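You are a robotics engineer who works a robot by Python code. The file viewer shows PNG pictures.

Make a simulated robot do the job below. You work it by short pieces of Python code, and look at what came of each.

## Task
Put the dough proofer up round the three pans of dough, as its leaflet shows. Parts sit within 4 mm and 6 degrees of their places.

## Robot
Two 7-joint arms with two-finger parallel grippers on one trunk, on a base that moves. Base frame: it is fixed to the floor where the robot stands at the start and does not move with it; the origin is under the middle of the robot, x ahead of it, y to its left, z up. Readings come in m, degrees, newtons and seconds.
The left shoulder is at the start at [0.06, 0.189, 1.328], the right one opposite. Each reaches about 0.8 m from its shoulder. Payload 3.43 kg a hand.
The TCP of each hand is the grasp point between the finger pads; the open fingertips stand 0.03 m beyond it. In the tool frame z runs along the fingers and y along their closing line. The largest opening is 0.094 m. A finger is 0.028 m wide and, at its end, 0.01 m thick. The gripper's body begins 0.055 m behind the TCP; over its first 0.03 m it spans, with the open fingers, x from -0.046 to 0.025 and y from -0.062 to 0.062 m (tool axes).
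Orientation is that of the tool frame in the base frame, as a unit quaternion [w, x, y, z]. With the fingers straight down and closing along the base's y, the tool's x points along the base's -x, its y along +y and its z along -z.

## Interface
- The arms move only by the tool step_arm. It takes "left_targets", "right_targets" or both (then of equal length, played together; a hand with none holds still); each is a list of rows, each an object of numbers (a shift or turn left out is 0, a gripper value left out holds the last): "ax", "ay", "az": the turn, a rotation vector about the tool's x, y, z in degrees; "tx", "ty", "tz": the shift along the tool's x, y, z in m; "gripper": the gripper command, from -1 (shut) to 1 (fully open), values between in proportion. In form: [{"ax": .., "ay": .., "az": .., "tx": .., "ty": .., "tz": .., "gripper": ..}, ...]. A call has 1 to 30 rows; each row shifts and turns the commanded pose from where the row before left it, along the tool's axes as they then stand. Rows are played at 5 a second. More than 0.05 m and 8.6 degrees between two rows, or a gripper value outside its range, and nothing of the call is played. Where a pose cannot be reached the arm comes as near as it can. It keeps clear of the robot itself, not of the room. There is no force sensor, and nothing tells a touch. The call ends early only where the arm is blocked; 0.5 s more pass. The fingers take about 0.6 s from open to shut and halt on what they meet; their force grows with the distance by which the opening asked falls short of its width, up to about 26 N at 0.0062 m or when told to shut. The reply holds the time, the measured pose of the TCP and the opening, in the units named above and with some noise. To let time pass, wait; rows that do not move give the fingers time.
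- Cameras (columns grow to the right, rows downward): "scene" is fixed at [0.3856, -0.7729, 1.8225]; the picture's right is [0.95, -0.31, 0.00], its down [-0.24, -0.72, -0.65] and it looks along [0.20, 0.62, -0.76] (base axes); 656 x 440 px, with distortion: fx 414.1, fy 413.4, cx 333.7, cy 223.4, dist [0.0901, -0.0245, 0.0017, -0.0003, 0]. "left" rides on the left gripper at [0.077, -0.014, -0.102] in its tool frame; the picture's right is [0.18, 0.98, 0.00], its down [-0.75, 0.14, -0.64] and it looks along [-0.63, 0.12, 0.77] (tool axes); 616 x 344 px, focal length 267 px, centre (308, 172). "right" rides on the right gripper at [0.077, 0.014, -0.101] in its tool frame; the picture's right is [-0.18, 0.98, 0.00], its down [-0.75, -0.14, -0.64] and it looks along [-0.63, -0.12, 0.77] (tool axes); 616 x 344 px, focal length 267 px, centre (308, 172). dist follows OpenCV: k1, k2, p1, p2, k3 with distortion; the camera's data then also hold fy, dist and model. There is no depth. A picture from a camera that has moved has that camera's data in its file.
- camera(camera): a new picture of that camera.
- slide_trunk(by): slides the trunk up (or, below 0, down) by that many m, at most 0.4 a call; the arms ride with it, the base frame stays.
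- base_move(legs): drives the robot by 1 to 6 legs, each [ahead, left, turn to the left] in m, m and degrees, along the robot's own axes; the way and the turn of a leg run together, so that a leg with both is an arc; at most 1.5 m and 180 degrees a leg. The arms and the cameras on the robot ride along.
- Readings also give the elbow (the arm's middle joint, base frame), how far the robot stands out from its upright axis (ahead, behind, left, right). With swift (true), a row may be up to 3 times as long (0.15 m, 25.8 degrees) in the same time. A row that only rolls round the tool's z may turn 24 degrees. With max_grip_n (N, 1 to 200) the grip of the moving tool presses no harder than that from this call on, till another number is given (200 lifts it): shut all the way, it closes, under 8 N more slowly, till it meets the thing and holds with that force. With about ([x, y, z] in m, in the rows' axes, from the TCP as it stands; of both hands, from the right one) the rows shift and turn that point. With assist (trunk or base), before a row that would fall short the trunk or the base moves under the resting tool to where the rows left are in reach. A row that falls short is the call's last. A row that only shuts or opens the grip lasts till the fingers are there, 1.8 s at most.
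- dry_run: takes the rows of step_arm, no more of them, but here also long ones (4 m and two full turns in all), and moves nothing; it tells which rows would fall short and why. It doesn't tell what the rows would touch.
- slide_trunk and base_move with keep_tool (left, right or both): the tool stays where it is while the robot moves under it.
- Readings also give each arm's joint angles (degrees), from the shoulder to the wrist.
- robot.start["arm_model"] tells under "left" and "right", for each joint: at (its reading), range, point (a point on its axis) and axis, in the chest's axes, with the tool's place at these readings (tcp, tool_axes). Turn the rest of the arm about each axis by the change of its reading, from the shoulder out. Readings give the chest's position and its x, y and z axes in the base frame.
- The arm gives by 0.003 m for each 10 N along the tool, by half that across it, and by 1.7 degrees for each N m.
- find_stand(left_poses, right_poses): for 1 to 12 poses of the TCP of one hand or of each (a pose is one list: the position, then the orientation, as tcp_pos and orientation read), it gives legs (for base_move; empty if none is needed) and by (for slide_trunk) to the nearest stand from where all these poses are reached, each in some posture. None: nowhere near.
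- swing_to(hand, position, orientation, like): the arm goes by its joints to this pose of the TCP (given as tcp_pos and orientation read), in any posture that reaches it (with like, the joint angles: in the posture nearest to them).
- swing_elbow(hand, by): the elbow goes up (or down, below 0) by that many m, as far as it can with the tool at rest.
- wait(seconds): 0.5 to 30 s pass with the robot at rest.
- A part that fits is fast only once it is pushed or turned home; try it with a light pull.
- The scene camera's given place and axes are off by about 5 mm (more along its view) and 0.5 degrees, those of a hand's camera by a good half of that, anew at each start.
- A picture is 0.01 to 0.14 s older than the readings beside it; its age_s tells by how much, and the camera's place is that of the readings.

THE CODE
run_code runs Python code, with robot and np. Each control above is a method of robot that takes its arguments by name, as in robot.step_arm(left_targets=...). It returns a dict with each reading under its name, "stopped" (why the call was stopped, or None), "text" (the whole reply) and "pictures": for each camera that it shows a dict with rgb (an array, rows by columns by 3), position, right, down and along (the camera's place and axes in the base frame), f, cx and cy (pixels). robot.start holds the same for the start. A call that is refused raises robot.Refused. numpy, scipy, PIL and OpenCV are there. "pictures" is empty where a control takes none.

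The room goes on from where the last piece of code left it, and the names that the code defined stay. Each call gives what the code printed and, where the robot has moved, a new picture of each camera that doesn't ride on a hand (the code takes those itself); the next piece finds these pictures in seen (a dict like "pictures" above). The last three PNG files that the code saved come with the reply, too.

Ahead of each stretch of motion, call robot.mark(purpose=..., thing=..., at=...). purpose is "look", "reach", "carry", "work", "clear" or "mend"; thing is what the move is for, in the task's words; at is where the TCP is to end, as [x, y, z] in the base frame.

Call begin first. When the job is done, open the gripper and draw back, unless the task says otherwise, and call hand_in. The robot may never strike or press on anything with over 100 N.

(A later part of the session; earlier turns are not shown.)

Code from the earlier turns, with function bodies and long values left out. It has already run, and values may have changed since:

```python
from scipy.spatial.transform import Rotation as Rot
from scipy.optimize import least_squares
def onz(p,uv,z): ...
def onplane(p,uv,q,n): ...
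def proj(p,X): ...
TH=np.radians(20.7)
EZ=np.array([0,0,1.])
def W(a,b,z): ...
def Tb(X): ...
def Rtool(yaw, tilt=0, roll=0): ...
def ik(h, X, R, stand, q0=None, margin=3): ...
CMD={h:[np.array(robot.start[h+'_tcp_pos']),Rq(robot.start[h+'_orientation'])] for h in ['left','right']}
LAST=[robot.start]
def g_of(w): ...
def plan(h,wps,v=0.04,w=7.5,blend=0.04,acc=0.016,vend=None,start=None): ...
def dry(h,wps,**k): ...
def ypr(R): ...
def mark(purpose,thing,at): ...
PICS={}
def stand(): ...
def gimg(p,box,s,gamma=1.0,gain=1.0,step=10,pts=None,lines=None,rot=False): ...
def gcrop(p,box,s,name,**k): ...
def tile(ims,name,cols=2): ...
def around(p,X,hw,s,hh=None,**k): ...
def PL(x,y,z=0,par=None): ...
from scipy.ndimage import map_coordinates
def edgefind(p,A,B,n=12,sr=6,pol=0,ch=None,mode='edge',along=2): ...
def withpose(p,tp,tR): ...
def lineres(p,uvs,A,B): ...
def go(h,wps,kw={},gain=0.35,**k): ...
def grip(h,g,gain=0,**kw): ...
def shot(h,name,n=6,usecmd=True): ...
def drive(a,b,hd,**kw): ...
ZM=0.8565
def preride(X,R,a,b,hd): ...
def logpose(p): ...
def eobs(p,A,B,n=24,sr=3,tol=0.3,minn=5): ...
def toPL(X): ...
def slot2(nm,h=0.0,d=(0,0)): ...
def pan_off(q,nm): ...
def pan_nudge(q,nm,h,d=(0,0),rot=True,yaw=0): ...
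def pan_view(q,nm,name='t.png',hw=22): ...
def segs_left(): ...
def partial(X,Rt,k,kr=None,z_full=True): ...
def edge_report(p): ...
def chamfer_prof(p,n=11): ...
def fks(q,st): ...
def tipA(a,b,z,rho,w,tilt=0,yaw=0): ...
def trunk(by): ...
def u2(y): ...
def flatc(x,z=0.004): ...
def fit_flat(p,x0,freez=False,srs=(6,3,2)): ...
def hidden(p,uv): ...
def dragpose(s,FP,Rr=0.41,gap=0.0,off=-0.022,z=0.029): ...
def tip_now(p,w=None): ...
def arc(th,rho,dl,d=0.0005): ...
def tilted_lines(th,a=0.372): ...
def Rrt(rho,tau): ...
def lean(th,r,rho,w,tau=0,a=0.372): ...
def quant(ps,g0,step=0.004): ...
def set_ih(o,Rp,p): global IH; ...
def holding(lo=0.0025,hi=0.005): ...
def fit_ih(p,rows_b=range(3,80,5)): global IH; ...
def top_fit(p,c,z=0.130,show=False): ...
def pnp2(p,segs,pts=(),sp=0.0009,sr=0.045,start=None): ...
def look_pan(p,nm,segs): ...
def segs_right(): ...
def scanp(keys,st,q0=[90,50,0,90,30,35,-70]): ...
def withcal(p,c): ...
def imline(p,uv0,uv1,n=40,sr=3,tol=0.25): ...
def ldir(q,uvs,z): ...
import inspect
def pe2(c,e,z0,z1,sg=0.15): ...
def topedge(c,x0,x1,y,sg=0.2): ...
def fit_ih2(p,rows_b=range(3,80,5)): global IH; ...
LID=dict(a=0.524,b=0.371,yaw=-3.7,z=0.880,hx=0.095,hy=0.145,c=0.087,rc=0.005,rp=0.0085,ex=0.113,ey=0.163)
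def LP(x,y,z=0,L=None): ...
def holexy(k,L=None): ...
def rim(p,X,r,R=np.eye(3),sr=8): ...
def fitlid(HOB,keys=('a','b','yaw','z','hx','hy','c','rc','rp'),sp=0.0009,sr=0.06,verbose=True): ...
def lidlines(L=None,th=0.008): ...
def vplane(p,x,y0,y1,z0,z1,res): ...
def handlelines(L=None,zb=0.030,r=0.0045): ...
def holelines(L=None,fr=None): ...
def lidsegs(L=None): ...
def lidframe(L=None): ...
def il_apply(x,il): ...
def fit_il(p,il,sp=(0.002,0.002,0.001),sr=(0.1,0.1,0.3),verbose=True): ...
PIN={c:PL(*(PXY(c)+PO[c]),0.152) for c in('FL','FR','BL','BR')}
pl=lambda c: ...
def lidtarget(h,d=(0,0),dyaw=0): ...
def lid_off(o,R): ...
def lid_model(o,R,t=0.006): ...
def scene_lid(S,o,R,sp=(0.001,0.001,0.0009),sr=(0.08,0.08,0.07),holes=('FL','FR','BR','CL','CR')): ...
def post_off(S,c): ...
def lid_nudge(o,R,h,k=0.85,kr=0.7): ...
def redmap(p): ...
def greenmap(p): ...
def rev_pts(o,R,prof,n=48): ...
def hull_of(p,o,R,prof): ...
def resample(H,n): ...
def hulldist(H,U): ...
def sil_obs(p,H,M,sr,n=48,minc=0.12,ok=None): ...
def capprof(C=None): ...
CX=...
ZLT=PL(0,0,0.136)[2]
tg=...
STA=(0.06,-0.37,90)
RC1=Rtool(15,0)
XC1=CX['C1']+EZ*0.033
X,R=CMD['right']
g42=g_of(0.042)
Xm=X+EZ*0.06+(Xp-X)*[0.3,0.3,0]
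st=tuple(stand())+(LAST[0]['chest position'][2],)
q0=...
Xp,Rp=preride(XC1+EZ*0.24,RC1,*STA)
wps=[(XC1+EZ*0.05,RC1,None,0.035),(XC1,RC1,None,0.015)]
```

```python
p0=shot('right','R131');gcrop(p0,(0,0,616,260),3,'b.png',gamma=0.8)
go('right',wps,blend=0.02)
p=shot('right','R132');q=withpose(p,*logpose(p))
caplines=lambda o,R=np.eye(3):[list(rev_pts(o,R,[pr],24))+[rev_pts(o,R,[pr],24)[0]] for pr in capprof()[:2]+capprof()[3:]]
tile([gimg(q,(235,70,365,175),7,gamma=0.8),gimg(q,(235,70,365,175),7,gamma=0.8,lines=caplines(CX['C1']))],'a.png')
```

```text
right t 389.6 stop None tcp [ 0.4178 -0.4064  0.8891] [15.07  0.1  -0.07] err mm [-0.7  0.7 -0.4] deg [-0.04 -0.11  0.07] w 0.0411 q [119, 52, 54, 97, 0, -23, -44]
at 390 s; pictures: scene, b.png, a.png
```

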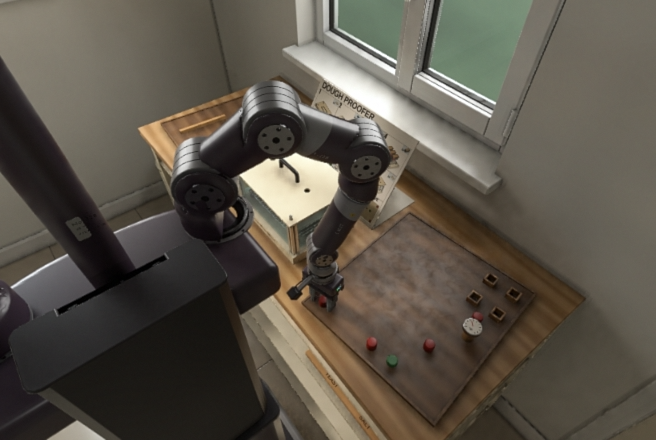

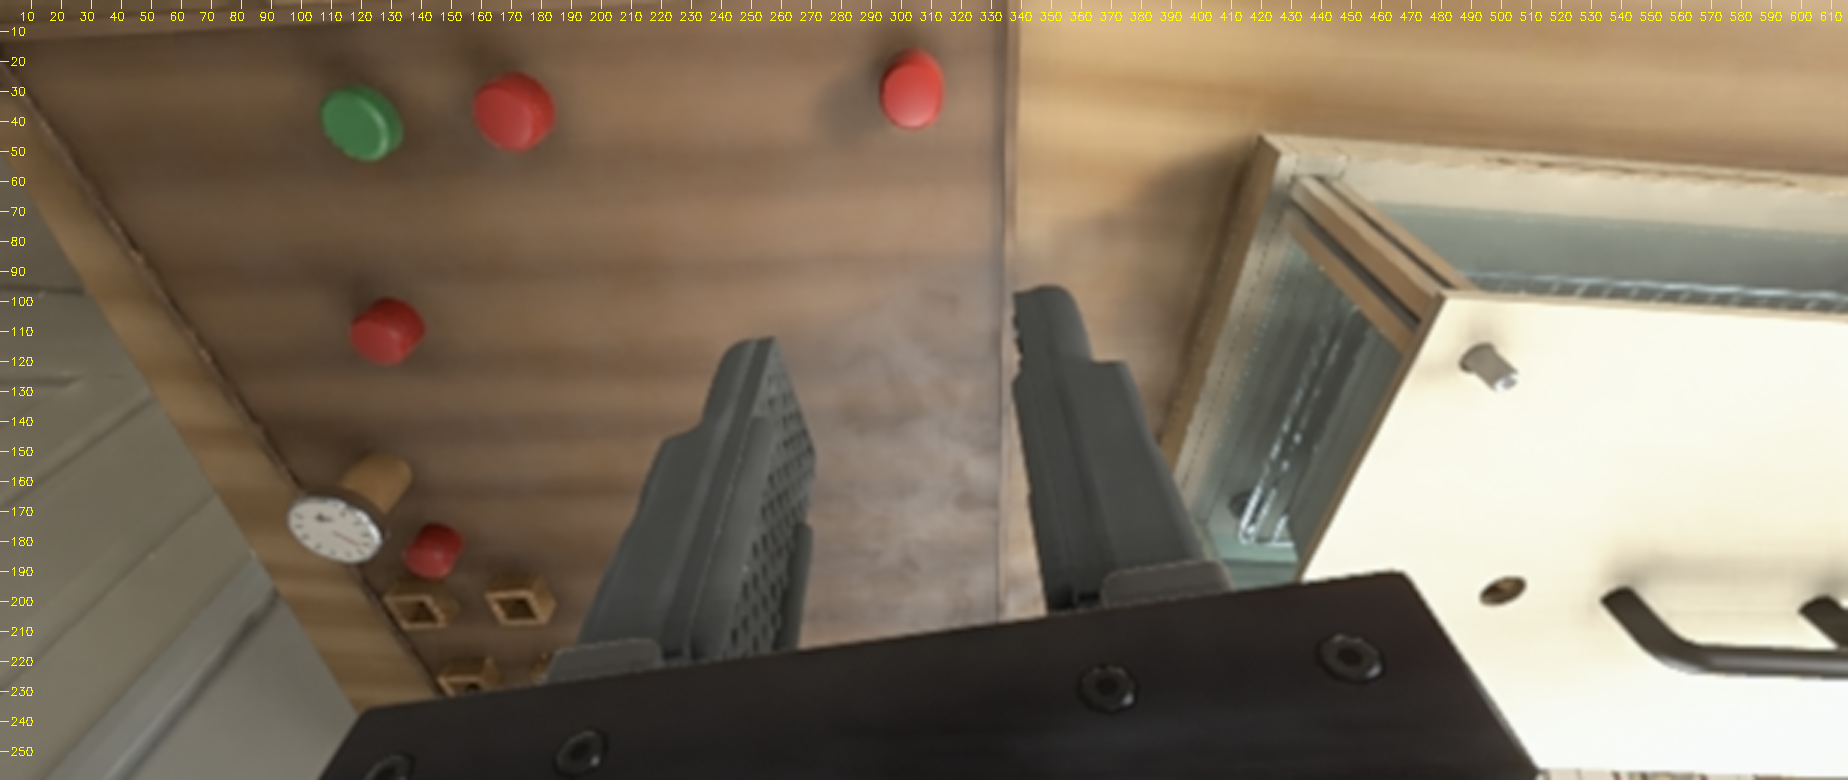

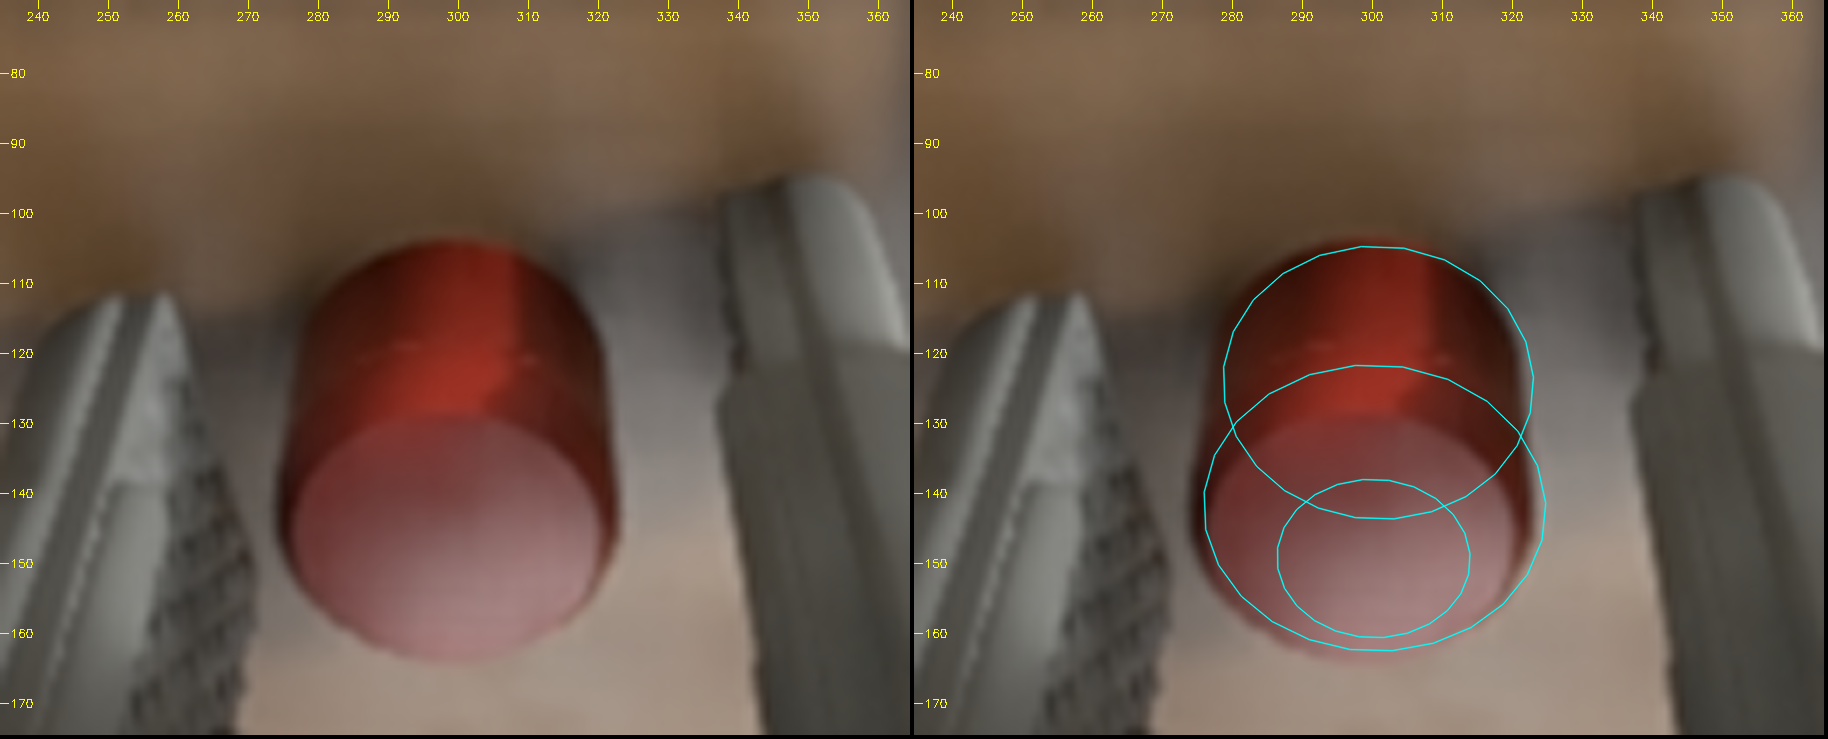

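```python
def lsq(f,x0,sc,**k):
    x0=np.array(x0,float);sc=np.array(sc,float);s=least_squares(lambda y:f(x0+(y-1)*sc),np.ones(len(x0)),diff_step=0.02,**k)
    try: sd=np.sqrt(np.diag(np.linalg.inv(s.jac.T@s.jac)))*sc
    except Exception: sd=sc*np.nan
    return x0+(s.x-1)*sc,sd
def ring_obs(p,o,R,r,z,t0,t1,n=14,sr=2.5):
    """edge points along an arc; angle 0 points to the camera"""
    c=R.T@(p['position']-o);a0=np.arctan2(c[1],c[0]);out=[];s=np.arange(-sr,sr+.01,0.1)
    from scipy.ndimage import gaussian_filter1d as gf
    for t in np.radians(np.linspace(t0,t1,n))+a0:
        P=proj(p,[o+R@np.array([r*np.cos(t+d),r*np.sin(t+d),z]) for d in(-0.02,0,0.02)]);T=P[2]-P[0];T/=np.linalg.norm(T);nr=np.array([T[1],-T[0]]);pp=P[1]+np.outer(s,nr)
        v=np.array([np.mean([map_coordinates(p['rgb'][...,c_].astype(np.float32),[(pp+k*T)[:,1],(pp+k*T)[:,0]],order=1) for k in(-1,0,1)],0) for c_ in range(3)])
        g=np.linalg.norm(gf(v,6,axis=1,order=1,mode='nearest')*10,axis=0);k=g.argmax()
        if 2<k<len(s)-3 and g[k]>3: out.append(P[1]+s[k]*nr)
    return np.array(out)
CAP=dict(r=0.013,h1=0.017,r2=0.0112,h=0.0225)
def capprof(C=None): C=C or CAP;return [(C['r'],0),(C['r'],C['h1']),(C['r2'],C['h'])]
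caplines=lambda o,R=np.eye(3):[list(rev_pts(o,R,[pr],24))+[rev_pts(o,R,[pr],24)[0]] for pr in capprof()]
I3=np.eye(3);o=CX['C1']+W(0,-0.0008,0)
for sr in(4,3,2.5):
    U=sil_obs(q,hull_of(q,o,I3,capprof()),redmap(q),sr,n=60,minc=0.05);V=ring_obs(q,o,I3,CAP['r2'],CAP['h'],-70,70,sr=sr)
    def f(x):
        C=dict(r=x[3],h1=x[4],r2=x[5],h=x[6]);return np.r_[hulldist(hull_of(q,x[:3],I3,capprof(C)),U)/0.3/2,hulldist(hull_of(q,x[:3],I3,capprof(C)[2:]),V)/0.3/1.5,(x[2]-ZM)/0.0007,(x[4]-0.017)/0.002]
    x,sd=lsq(f,np.r_[o,CAP['r'],CAP['h1'],CAP['r2'],CAP['h']],[0.001]*7,loss='soft_l1');o=x[:3];CAP=dict(zip(('r','h1','r2','h'),x[3:]))
print(Tb(o),CAP,sd*1000,len(U),len(V),np.std(f(x)));print('in tool mm',q['tR'].T@(o-q['tp'])*1000)
IC=q['tR'].T@(o-q['tp'])
grip('right',-1);holding(0.02,0.028)
p=shot('right','R133');q2=withpose(p,*logpose(p));IC[1]=0
tile([gimg(q,(255,85,345,175),10,gamma=0.8,lines=caplines(o)),gimg(q2,(255,85,345,175),10,gamma=0.8,lines=caplines(q2['tp']+q2['tR']@IC))],'a.png')
```

```text
[ 0.418  -0.408   0.8565] {'r': np.float64(0.01274136802415761), 'h1': np.float64(0.020623894096681958), 'r2': np.float64(0.011084326302860999), 'h': np.float64(0.023098886482715672)} [0.4056 0.1682 0.6905 0.1168 0.4609 0.0881 0.2896] 60 14 0.38508672731057814
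in tool mm [ 0.2642 -1.6129 32.5536]
right t 390.1 stop None tcp [ 0.4188 -0.4067  0.8894] [15.05  0.11 -0.04] err mm [ 0.6 -0.   0.1] deg [-0.02 -0.11  0.04] w 0.0247 q [119, 52, 54, 97, 0, -23, -44]
at 390 s; pictures: scene, a.png
```

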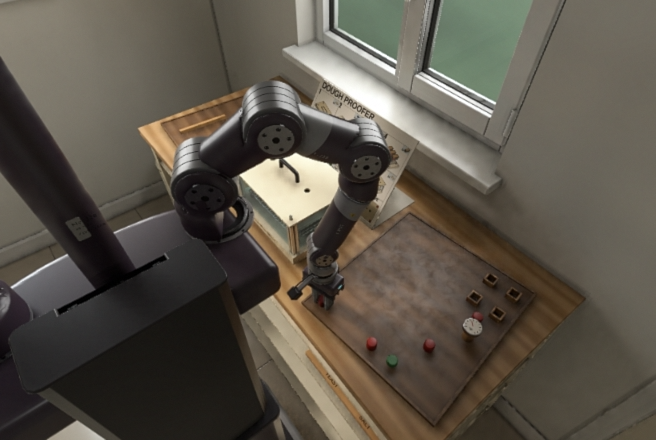

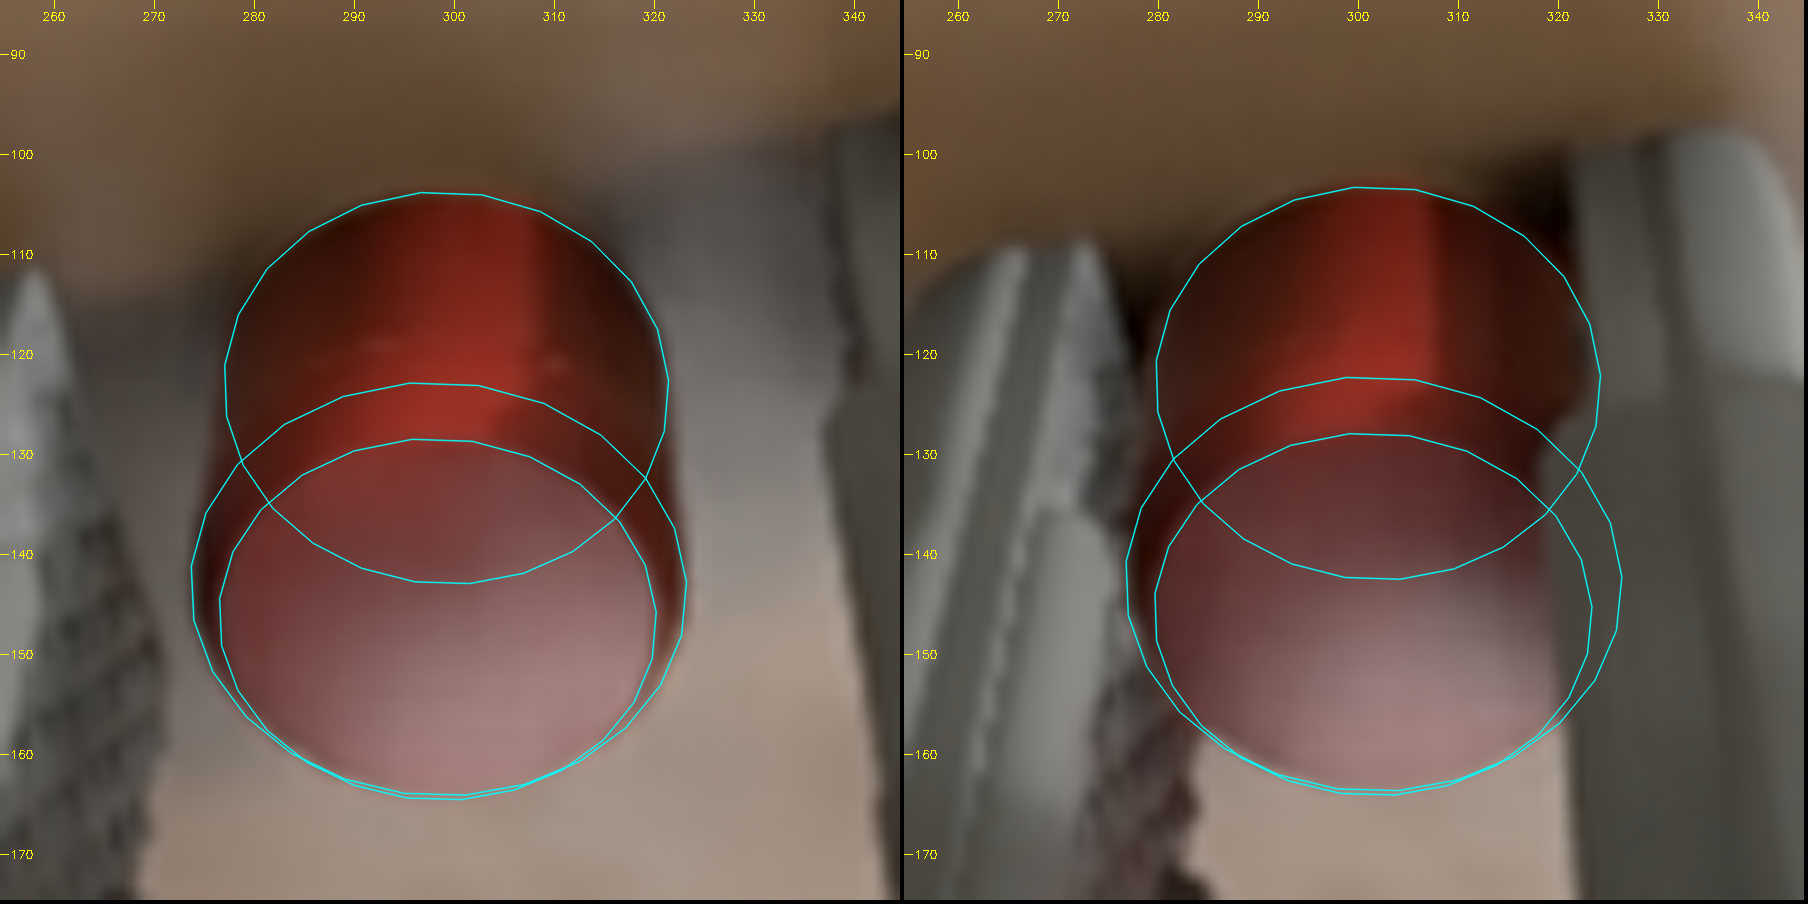

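```python
def cap_tool(pin_xy,zb,R): return np.r_[pin_xy[:2],zb]-R@IC
RB=Rtool(45,0);XH=cap_tool(PIN['BL'],1.0345+0.026,RB)
X,R=CMD['right']
wps=[(X+EZ*0.04,R,None,0.02),(W(0.45,-0.35,1.108),Rtool(22),None,0.04),(W(0.58,-0.06,1.108),Rtool(40),None,0.04),(XH,RB,None,0.025)]
dry('right',wps,blend=[0.02,0.07,0.04])
print([Tb(P_).round(3).tolist() for P_,R_,g in plan('right',wps,blend=[0.02,0.07,0.04])])
```

```text
22 rows; every row is in reach
[[0.418, -0.407, 0.899], [0.418, -0.406, 0.918], [0.42, -0.403, 0.939], [0.425, -0.394, 0.97], [0.432, -0.383, 1.006], [0.438, -0.371, 1.041], [0.447, -0.355, 1.075], [0.459, -0.328, 1.099], [0.475, -0.295, 1.108], [0.49, -0.26, 1.108], [0.506, -0.225, 1.108], [0.522, -0.19, 1.108], [0.537, -0.155, 1.108], [0.553, -0.121, 1.108], [0.568, -0.086, 1.108], [0.581, -0.058, 1.107], [0.591, -0.037, 1.105], [0.602, -0.015, 1.102], [0.612, 0.006, 1.099], [0.622, 0.027, 1.097], [0.632, 0.047, 1.094], [0.636, 0.055, 1.093]]
at 390 s; pictures: scene
```

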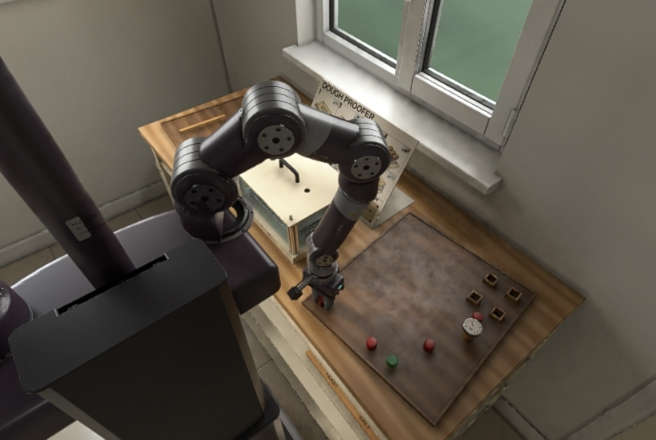

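```python
mark('carry','red cap',cap_tool(PIN['BL'],ZLT,RB))
go('right',wps,blend=[0.02,0.07,0.04]);holding(0.02,0.028)
p=shot('right','R134');q=withpose(p,*logpose(p))
LIDF=dict(LID);oS,RS=scene_lid(PICS['S130'],*lidtarget(0),sp=(0.001,0.001,0.0002),sr=(0.02,0.02,0.2),holes=('CL','CR'));lid_off(oS,RS)
LID.update(a=Tb(oS)[0],b=Tb(oS)[1],z=ZLT,yaw=np.degrees(Rot.from_matrix(RS).as_rotvec()[2]-TH))
PINPROF=[(0.004,-0.016),(0.004,-0.002),(0.0025,0)]
pinlines=lambda X:[list(rev_pts(X,I3,[pr],16))+[rev_pts(X,I3,[pr],16)[0]] for pr in PINPROF]
gcrop(q,(100,0,520,220),4.3,'b.png',lines=lidlines()[:1])
tile([gimg(q,(260,60,345,170),9),gimg(q,(260,60,345,170),9,lines=pinlines(PIN['BL'])+caplines(q['tp']+q['tR']@IC)+lidlines()[:1])],'a.png')
```

```text
right t 395.7 stop None tcp [0.6373 0.0553 1.093 ] [44.87  0.21  0.01] err mm [ 1.6 -0.  -0.1] deg [ 0.15 -0.14 -0.13] w 0.0247 q [47, 61, 8, 60, 0, 51, -2]
dev mm [0.26 1.24 0.06] deg [-0.003 -0.005  0.026] bias 0.27 sd [0.23 0.3  0.2 ] [0.02  0.02  0.066] [(40, 0.16, 0.15), (40, -0.1, 0.09), (39, -0.1, 0.09), (39, 0.07, 0.1), ('CL', [-0.12, -0.02]), ('CR', [0.22, -0.22])]
lid off mm [0.26 1.24 0.06] turn [-0.   -0.    0.03]
at 396 s; pictures: scene, b.png, a.png
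```

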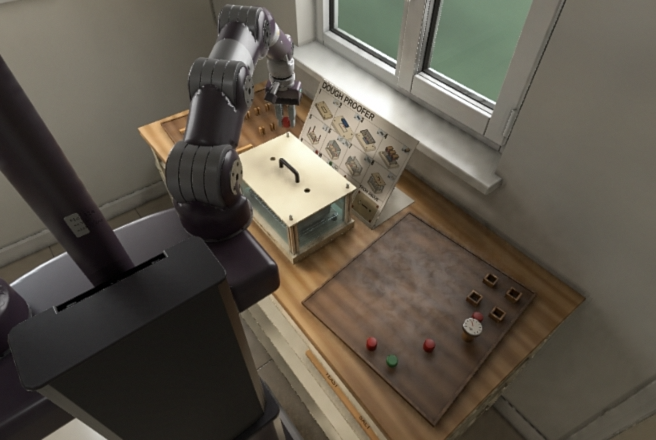

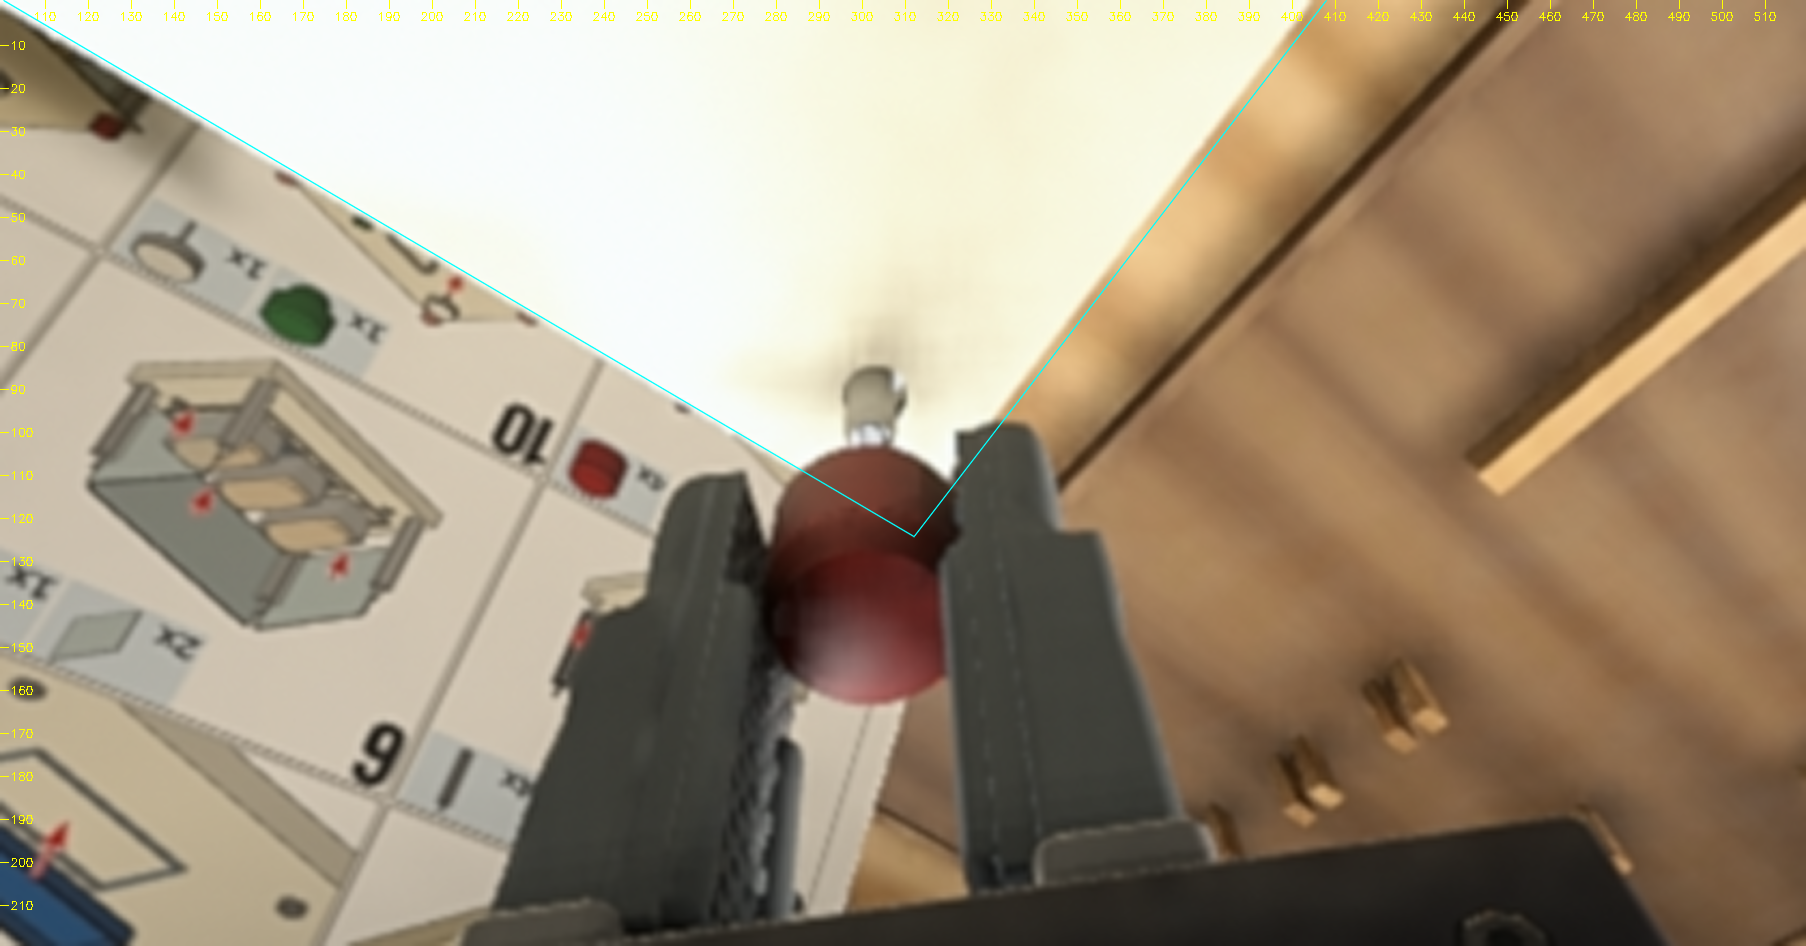

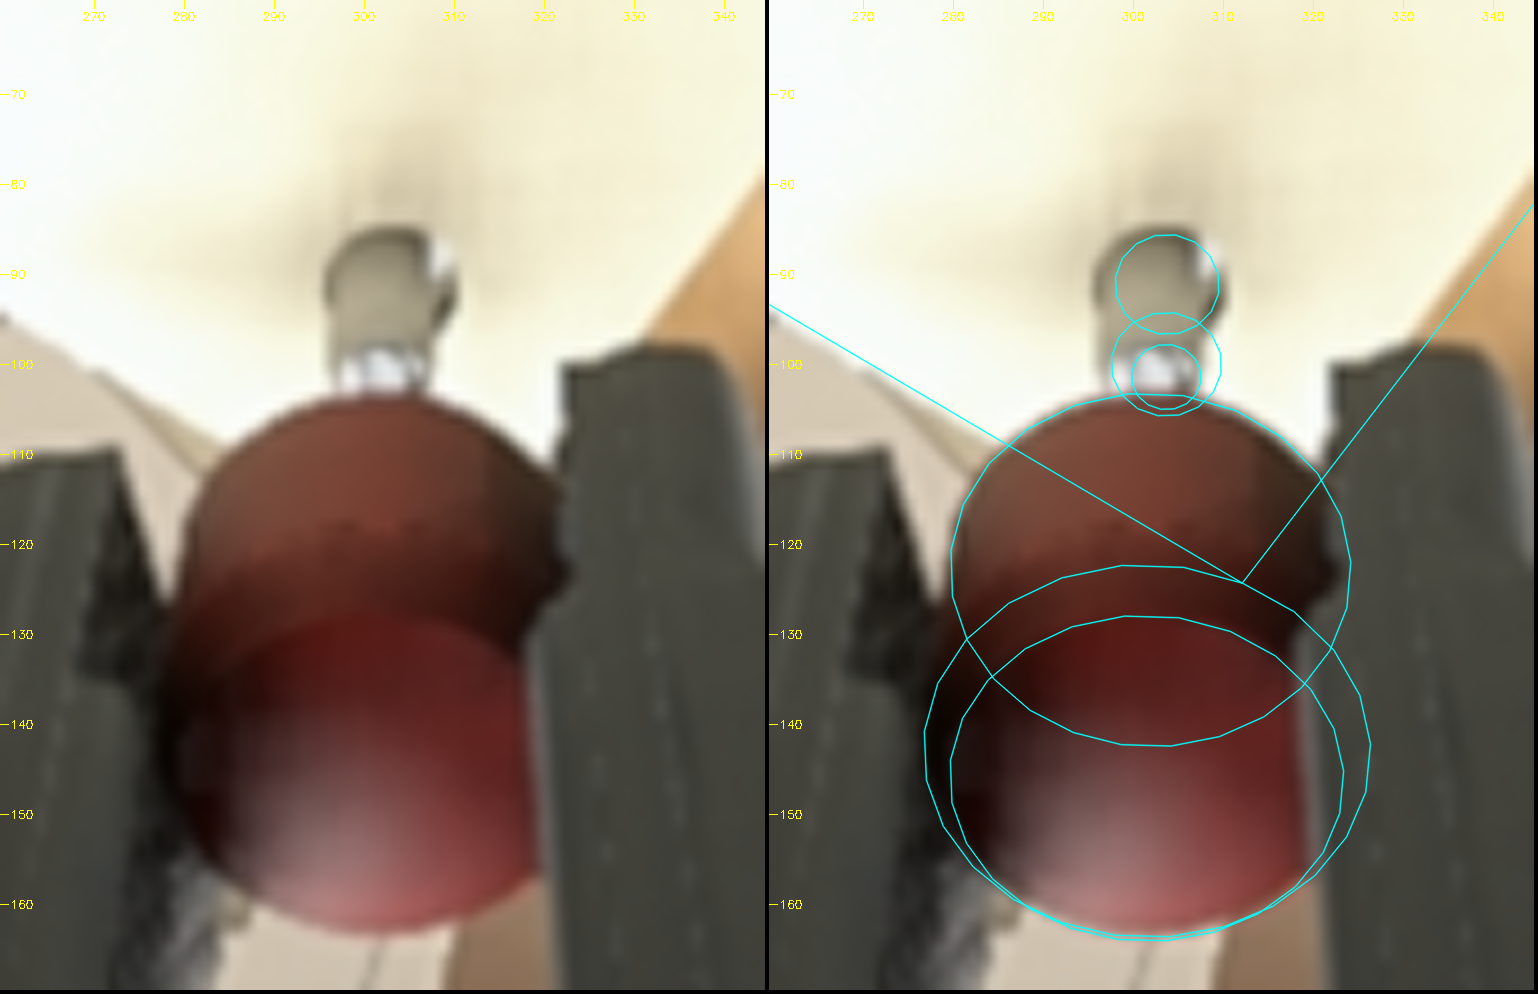

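```python
def vis_edges(q,c_ok=lambda u:True):
    out=[];ex,ey=0.113,0.163
    for A,B in[((ex,-ey),(ex,ey)),((-ex,-ey),(-ex,ey)),((-ex,ey),(ex,ey)),((-ex,-ey),(ex,-ey))]:
        ts=np.linspace(0.01,0.99,120);Xs=[LP(*(np.array(A)+(np.array(B)-np.array(A))*t)) for t in ts];run=[];runs=[]
        for X in Xs:
            u=proj(q,X)[0];ok=(X-q['position'])@q['along']>0.03 and 6<u[0]<609 and 6<u[1]<185 and not(205<u[0]<400 and u[1]>88) and c_ok(u)
            if ok: run.append(X)
            elif run: runs.append(run);run=[]
        if run: runs.append(run)
        out+=[(r_[0],r_[-1]) for r_ in runs if np.linalg.norm(proj(q,r_[0])[0]-proj(q,r_[-1])[0])>30]
    return out
def lid_pnp(p,bias=0.3,holes=(),sp=0.0009,c_ok=lambda u:True):
    tp0,tR0=logpose(p);q=withpose(p,tp0,tR0)
    for sr in(5,2):
        ob=[(A,B,eobs(q,A,B,n=30,sr=sr)) for A,B in vis_edges(q,c_ok)];ob=[x for x in ob if x[2]]
        H=[(k,rim(q,LP(*holexy(k)[:2]),holexy(k)[2],sr=5)) for k in holes];H=[x for x in H if x[1] is not None]
        mk=lambda x:withpose(p,tp0+x[:3],Rot.from_rotvec(x[3:]).as_matrix()@tR0)
        def f(x,det=False):
            qq=mk(x);out=[x[:3]/sp,x[3:]/np.radians(0.05)];rep=[]
            for A,B,uv in ob:
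                r_=lineres(qq,uv,A,B);sg=np.sign(lineres(qq,proj(qq,[(A+B)/2*0.95+0.05*LP(0,0)]),A,B)[0]);r_=-sg*r_-bias
                out+=[(r_-r_.mean())/(0.15*np.sqrt(len(r_)/4)),[r_.mean()/0.2]];rep.append((len(uv),float(r_.mean().round(2)),float(r_.std().round(2))))
            for k,P in H:
                ring=proj(qq,rev_pts(LP(*holexy(k)[:2]),I3,[(holexy(k)[2],0)]));e=(P.max(0)+P.min(0))/2-(ring.max(0)+ring.min(0))/2;out.append(e/0.25);rep.append((k,e.round(2).tolist()))
            return rep if det else np.concatenate(out)
        s=least_squares(f,np.zeros(6),x_scale=0.001);q=mk(s.x)
    print('dev',(Tb(s.x[:3])*1000).round(2),np.degrees(Tb(s.x[3:])).round(2),f(s.x,True));return q
def pin_sides(q,X,z0=-0.009,z1=-0.003):
    """mean sideways offset (px) of the pin's two flanks"""
    d=X-q['position'];s_=np.cross(d,EZ);s_/=np.linalg.norm(s_);out=[]
    for sg in(-1,1):
        o=edgefind(q,X+s_*sg*0.004+EZ*z0,X+s_*sg*0.004+EZ*z1,n=5,sr=3,along=0.6);out.append(np.median([onplane(q,x[0],X,np.cross(s_,EZ))-X for x in o],0)@s_ if o else np.nan)
    return np.array(out),s_
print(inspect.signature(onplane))
qq=lid_pnp(p);print(pin_sides(qq,PIN['BL']))
tile([around(qq,PIN['BL']-EZ*0.008,16,22),around(qq,PIN['BL']-EZ*0.008,16,22,lines=pinlines(PIN['BL']))],'a.png')
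def cap_off(q,c):
    o=q['tp']+q['tR']@IC;d=Tb(o-PIN[c])*1000;print('cap off mm',d.round(2),'above lid',round((o[2]-ZLT)*1000,2),ypr(q['tR']));return o
cap_off(qq,'BL')
```

```text
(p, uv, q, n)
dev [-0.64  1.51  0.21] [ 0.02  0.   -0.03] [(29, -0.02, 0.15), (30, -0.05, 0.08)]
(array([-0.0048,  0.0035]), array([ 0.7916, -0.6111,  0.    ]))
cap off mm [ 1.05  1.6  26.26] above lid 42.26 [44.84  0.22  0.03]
at 396 s; pictures: a.png
```

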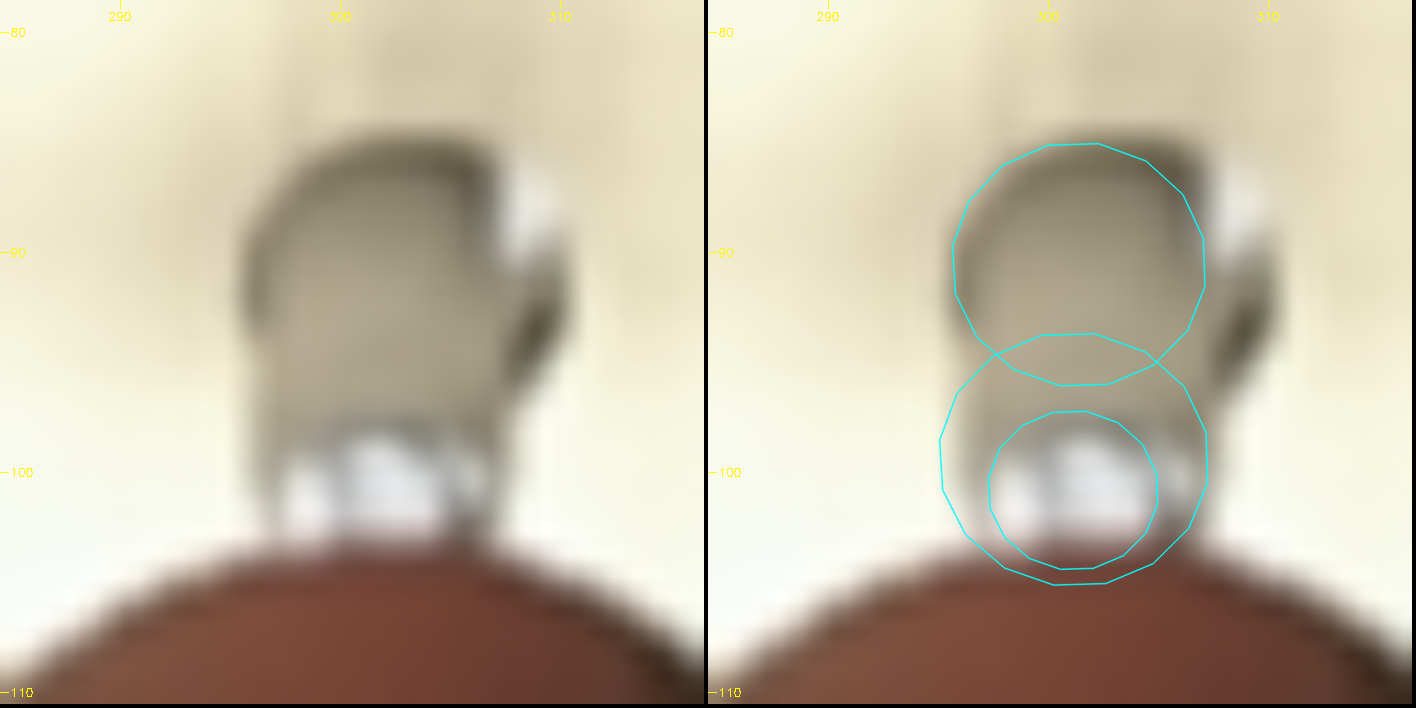

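```python
def setpin(q,c,du,dv): PIN[c]=onz(q,proj(q,PIN[c])[0]+[du,dv],PIN[c][2]);print('pin',c,Tb(PIN[c]))
setpin(qq,'BL',0.75,0.5)
def cap_nudge(q,c,zb,k=0.9):
    o=cap_off(q,c);d=np.r_[PIN[c][:2],zb]-o;d[:2]*=k;return CMD['right'][0]+d
X=cap_nudge(qq,'BL',1.0345+0.003);R=CMD['right'][1]
go('right',[(X,R,None,0.007)],acc=0.004,gain=0)
p=shot('right','R135');qq=lid_pnp(p);cap_off(qq,'BL')
tile([gimg(qq,(260,80,345,170),9),gimg(qq,(260,80,345,170),9,lines=pinlines(PIN['BL'])+caplines(qq['tp']+qq['tR']@IC)+lidlines()[:1])],'a.png')
```

```text
pin BL [0.6355 0.0557 1.0344]
cap off mm [ 1.03  1.01 26.26] above lid 42.26 [44.84  0.22  0.03]
right t 397.0 stop None tcp [0.6374 0.0563 1.0707] [44.85  0.06  0.05] err mm [1.5 2.  0.9] deg [ 0.07 -0.01 -0.1 ] w 0.0247 q [46, 64, 9, 59, 0, 49, -2]
dev [-1.33  0.22 -0.63] [ 0.02  0.   -0.03] [(30, -0.0, 0.15), (30, -0.02, 0.11)]
cap off mm [0.42 0.65 3.19] above lid 19.19 [44.82  0.07  0.06]
at 397 s; pictures: scene, a.png
```

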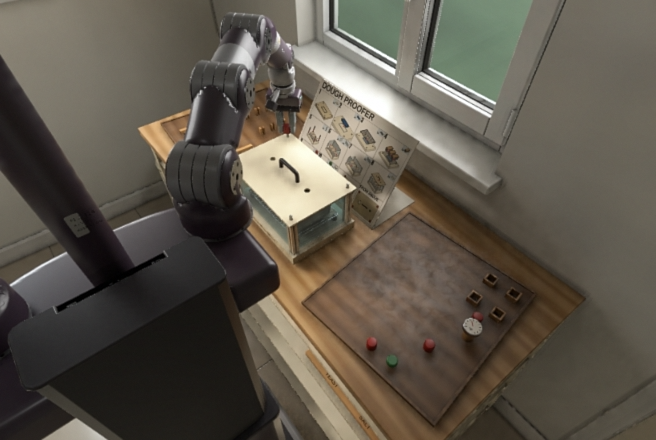

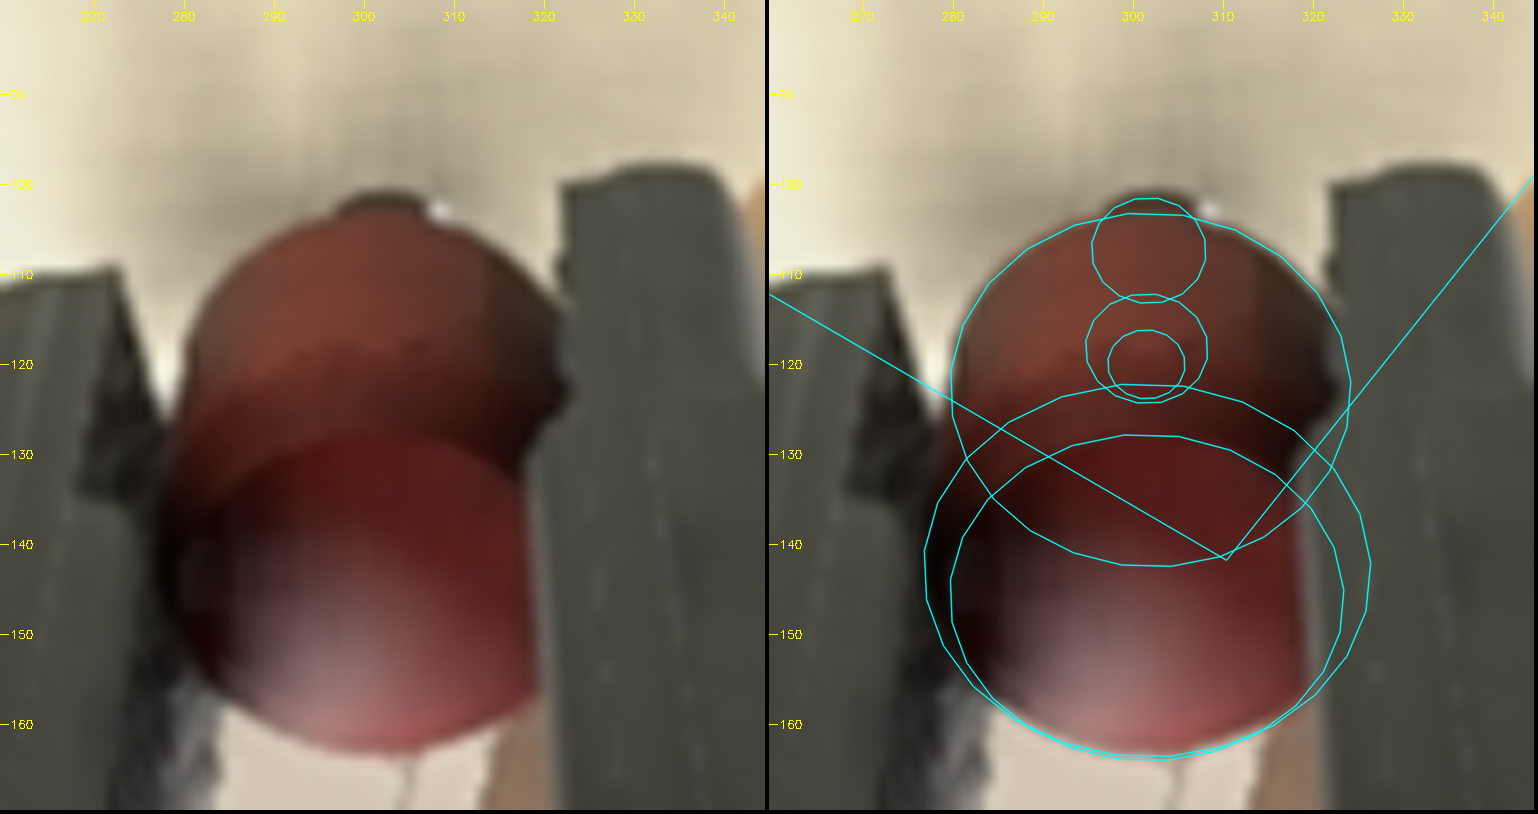

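```python
X=cap_nudge(qq,'BL',1.0345+0.001,k=0.8);R=CMD['right'][1]
go('right',[(X,R,None,0.002),(X-EZ*0.009,R,None,0.003)],acc=0.004,blend=0.0005,gain=0)
print('aimed above lid',(1.0345+0.001-0.009-ZLT)*1000)
p=shot('right','R136');qq=lid_pnp(p);cap_off(qq,'BL')
tile([gimg(qq,(260,80,345,170),9),gimg(qq,(260,80,345,170),9,lines=caplines(qq['tp']+qq['tR']@IC)+lidlines()[:1])],'a.png')
```

```text
cap off mm [0.42 0.65 3.19] above lid 19.19 [44.82  0.07  0.06]
right t 398.3 stop None tcp [0.635  0.055  1.0598] [44.9   0.13  0.07] err mm [-0.6  1.2  1. ] deg [ 0.14 -0.04 -0.05] w 0.0247 q [46, 64, 9, 58, 0, 48, -2]
aimed above lid 8.139600376815048
dev [-0.35  0.55  0.03] [ 0.03  0.   -0.04] [(30, -0.05, 0.19), (30, -0.02, 0.11)]
cap off mm [-1.02 -0.23 -7.06] above lid 8.94 [44.86  0.15  0.09]
at 398 s; pictures: scene, a.png
```

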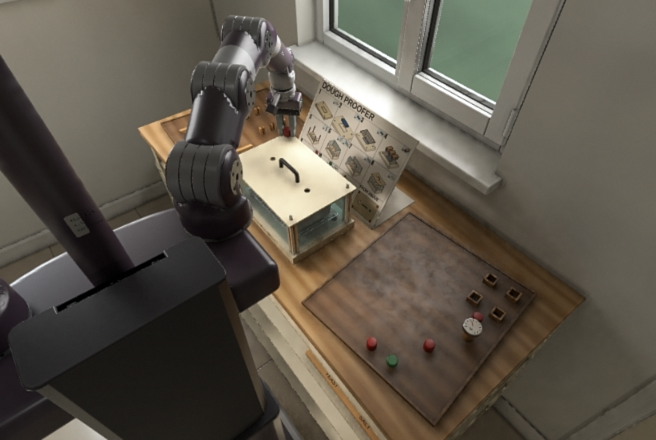

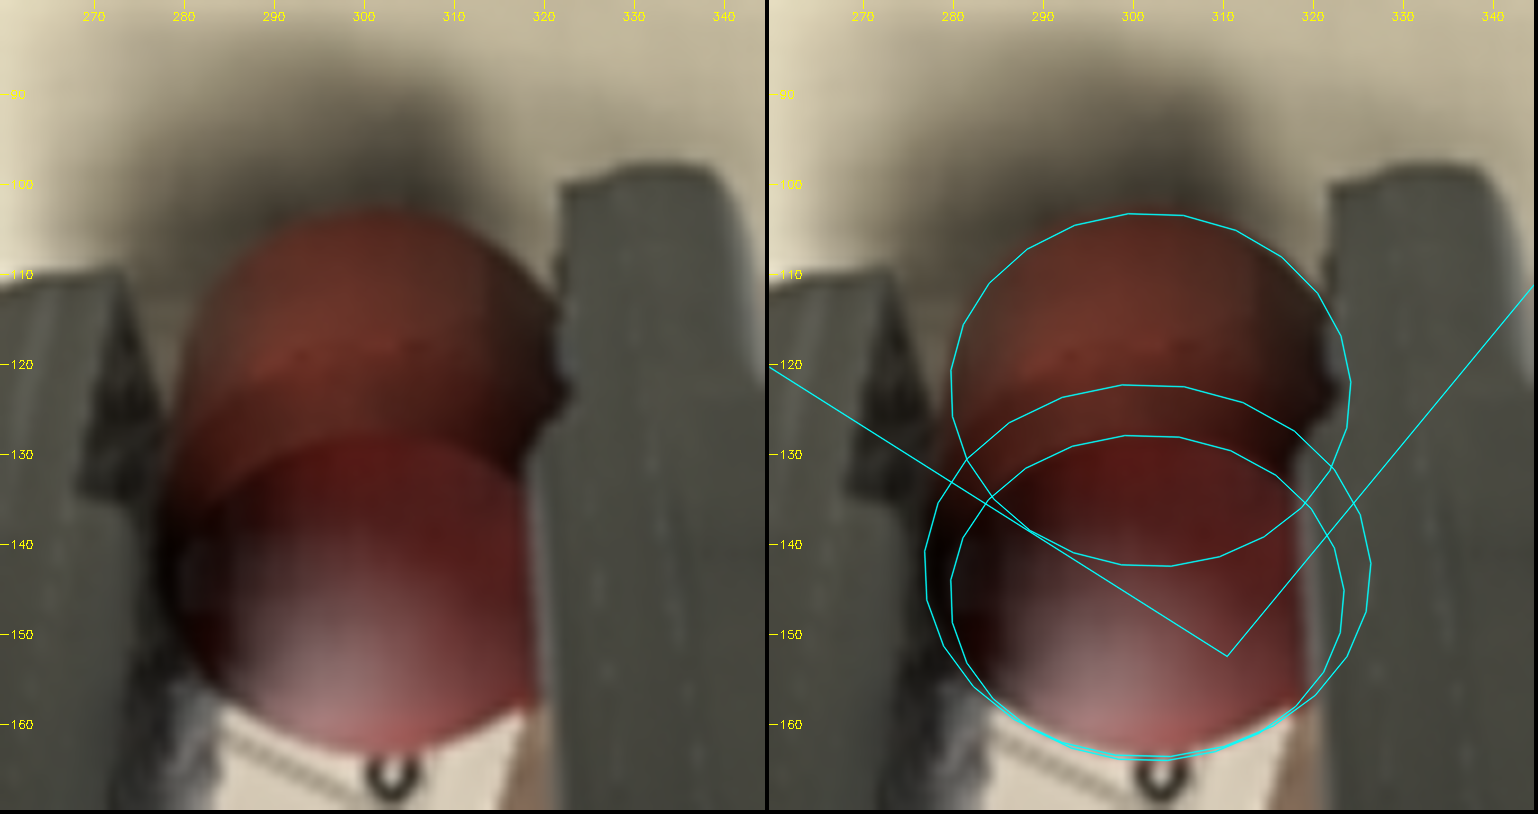

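```python
mark('work','red cap',cap_tool(PIN['BL'],ZLT,RB))
X,R=CMD['right'];X0c=X.copy()
go('right',[(X-EZ*0.0115+W(0.0004,0,0),R,None,0.003)],acc=0.004,gain=0)
print('aimed above lid',8.14-11.5)
p=shot('right','R137');qq=lid_pnp(p);cap_off(qq,'BL')
S=shot('scene','S137',n=12)
tile([gimg(qq,(260,80,345,170),9,gamma=0.7),gimg(qq,(260,80,345,170),9,gamma=0.7,lines=caplines(qq['tp']+qq['tR']@IC)+lidlines()[:1])],'a.png')
tile([around(S,PIN['BL'],16,20),around(S,PIN['BL'],16,20,lines=caplines(np.r_[PIN['BL'][:2],ZLT]))],'b.png')
```

```text
right t 399.4 stop None tcp [0.636  0.0541 1.0518] [44.9   0.17 -0.02] err mm [-0.1  0.3  4.5] deg [ 0.1  -0.13 -0.05] w 0.0247 q [47, 66, 9, 57, 0, 48, -2]
aimed above lid -3.3599999999999994
dev [-0.62  1.71  0.37] [ 0.03  0.   -0.04] [(30, -0.03, 0.15), (30, -0.05, 0.1)]
cap off mm [ -0.29  -0.05 -14.72] above lid 1.28 [44.86  0.18  0.  ]
at 399 s; pictures: scene, a.png, b.png
```

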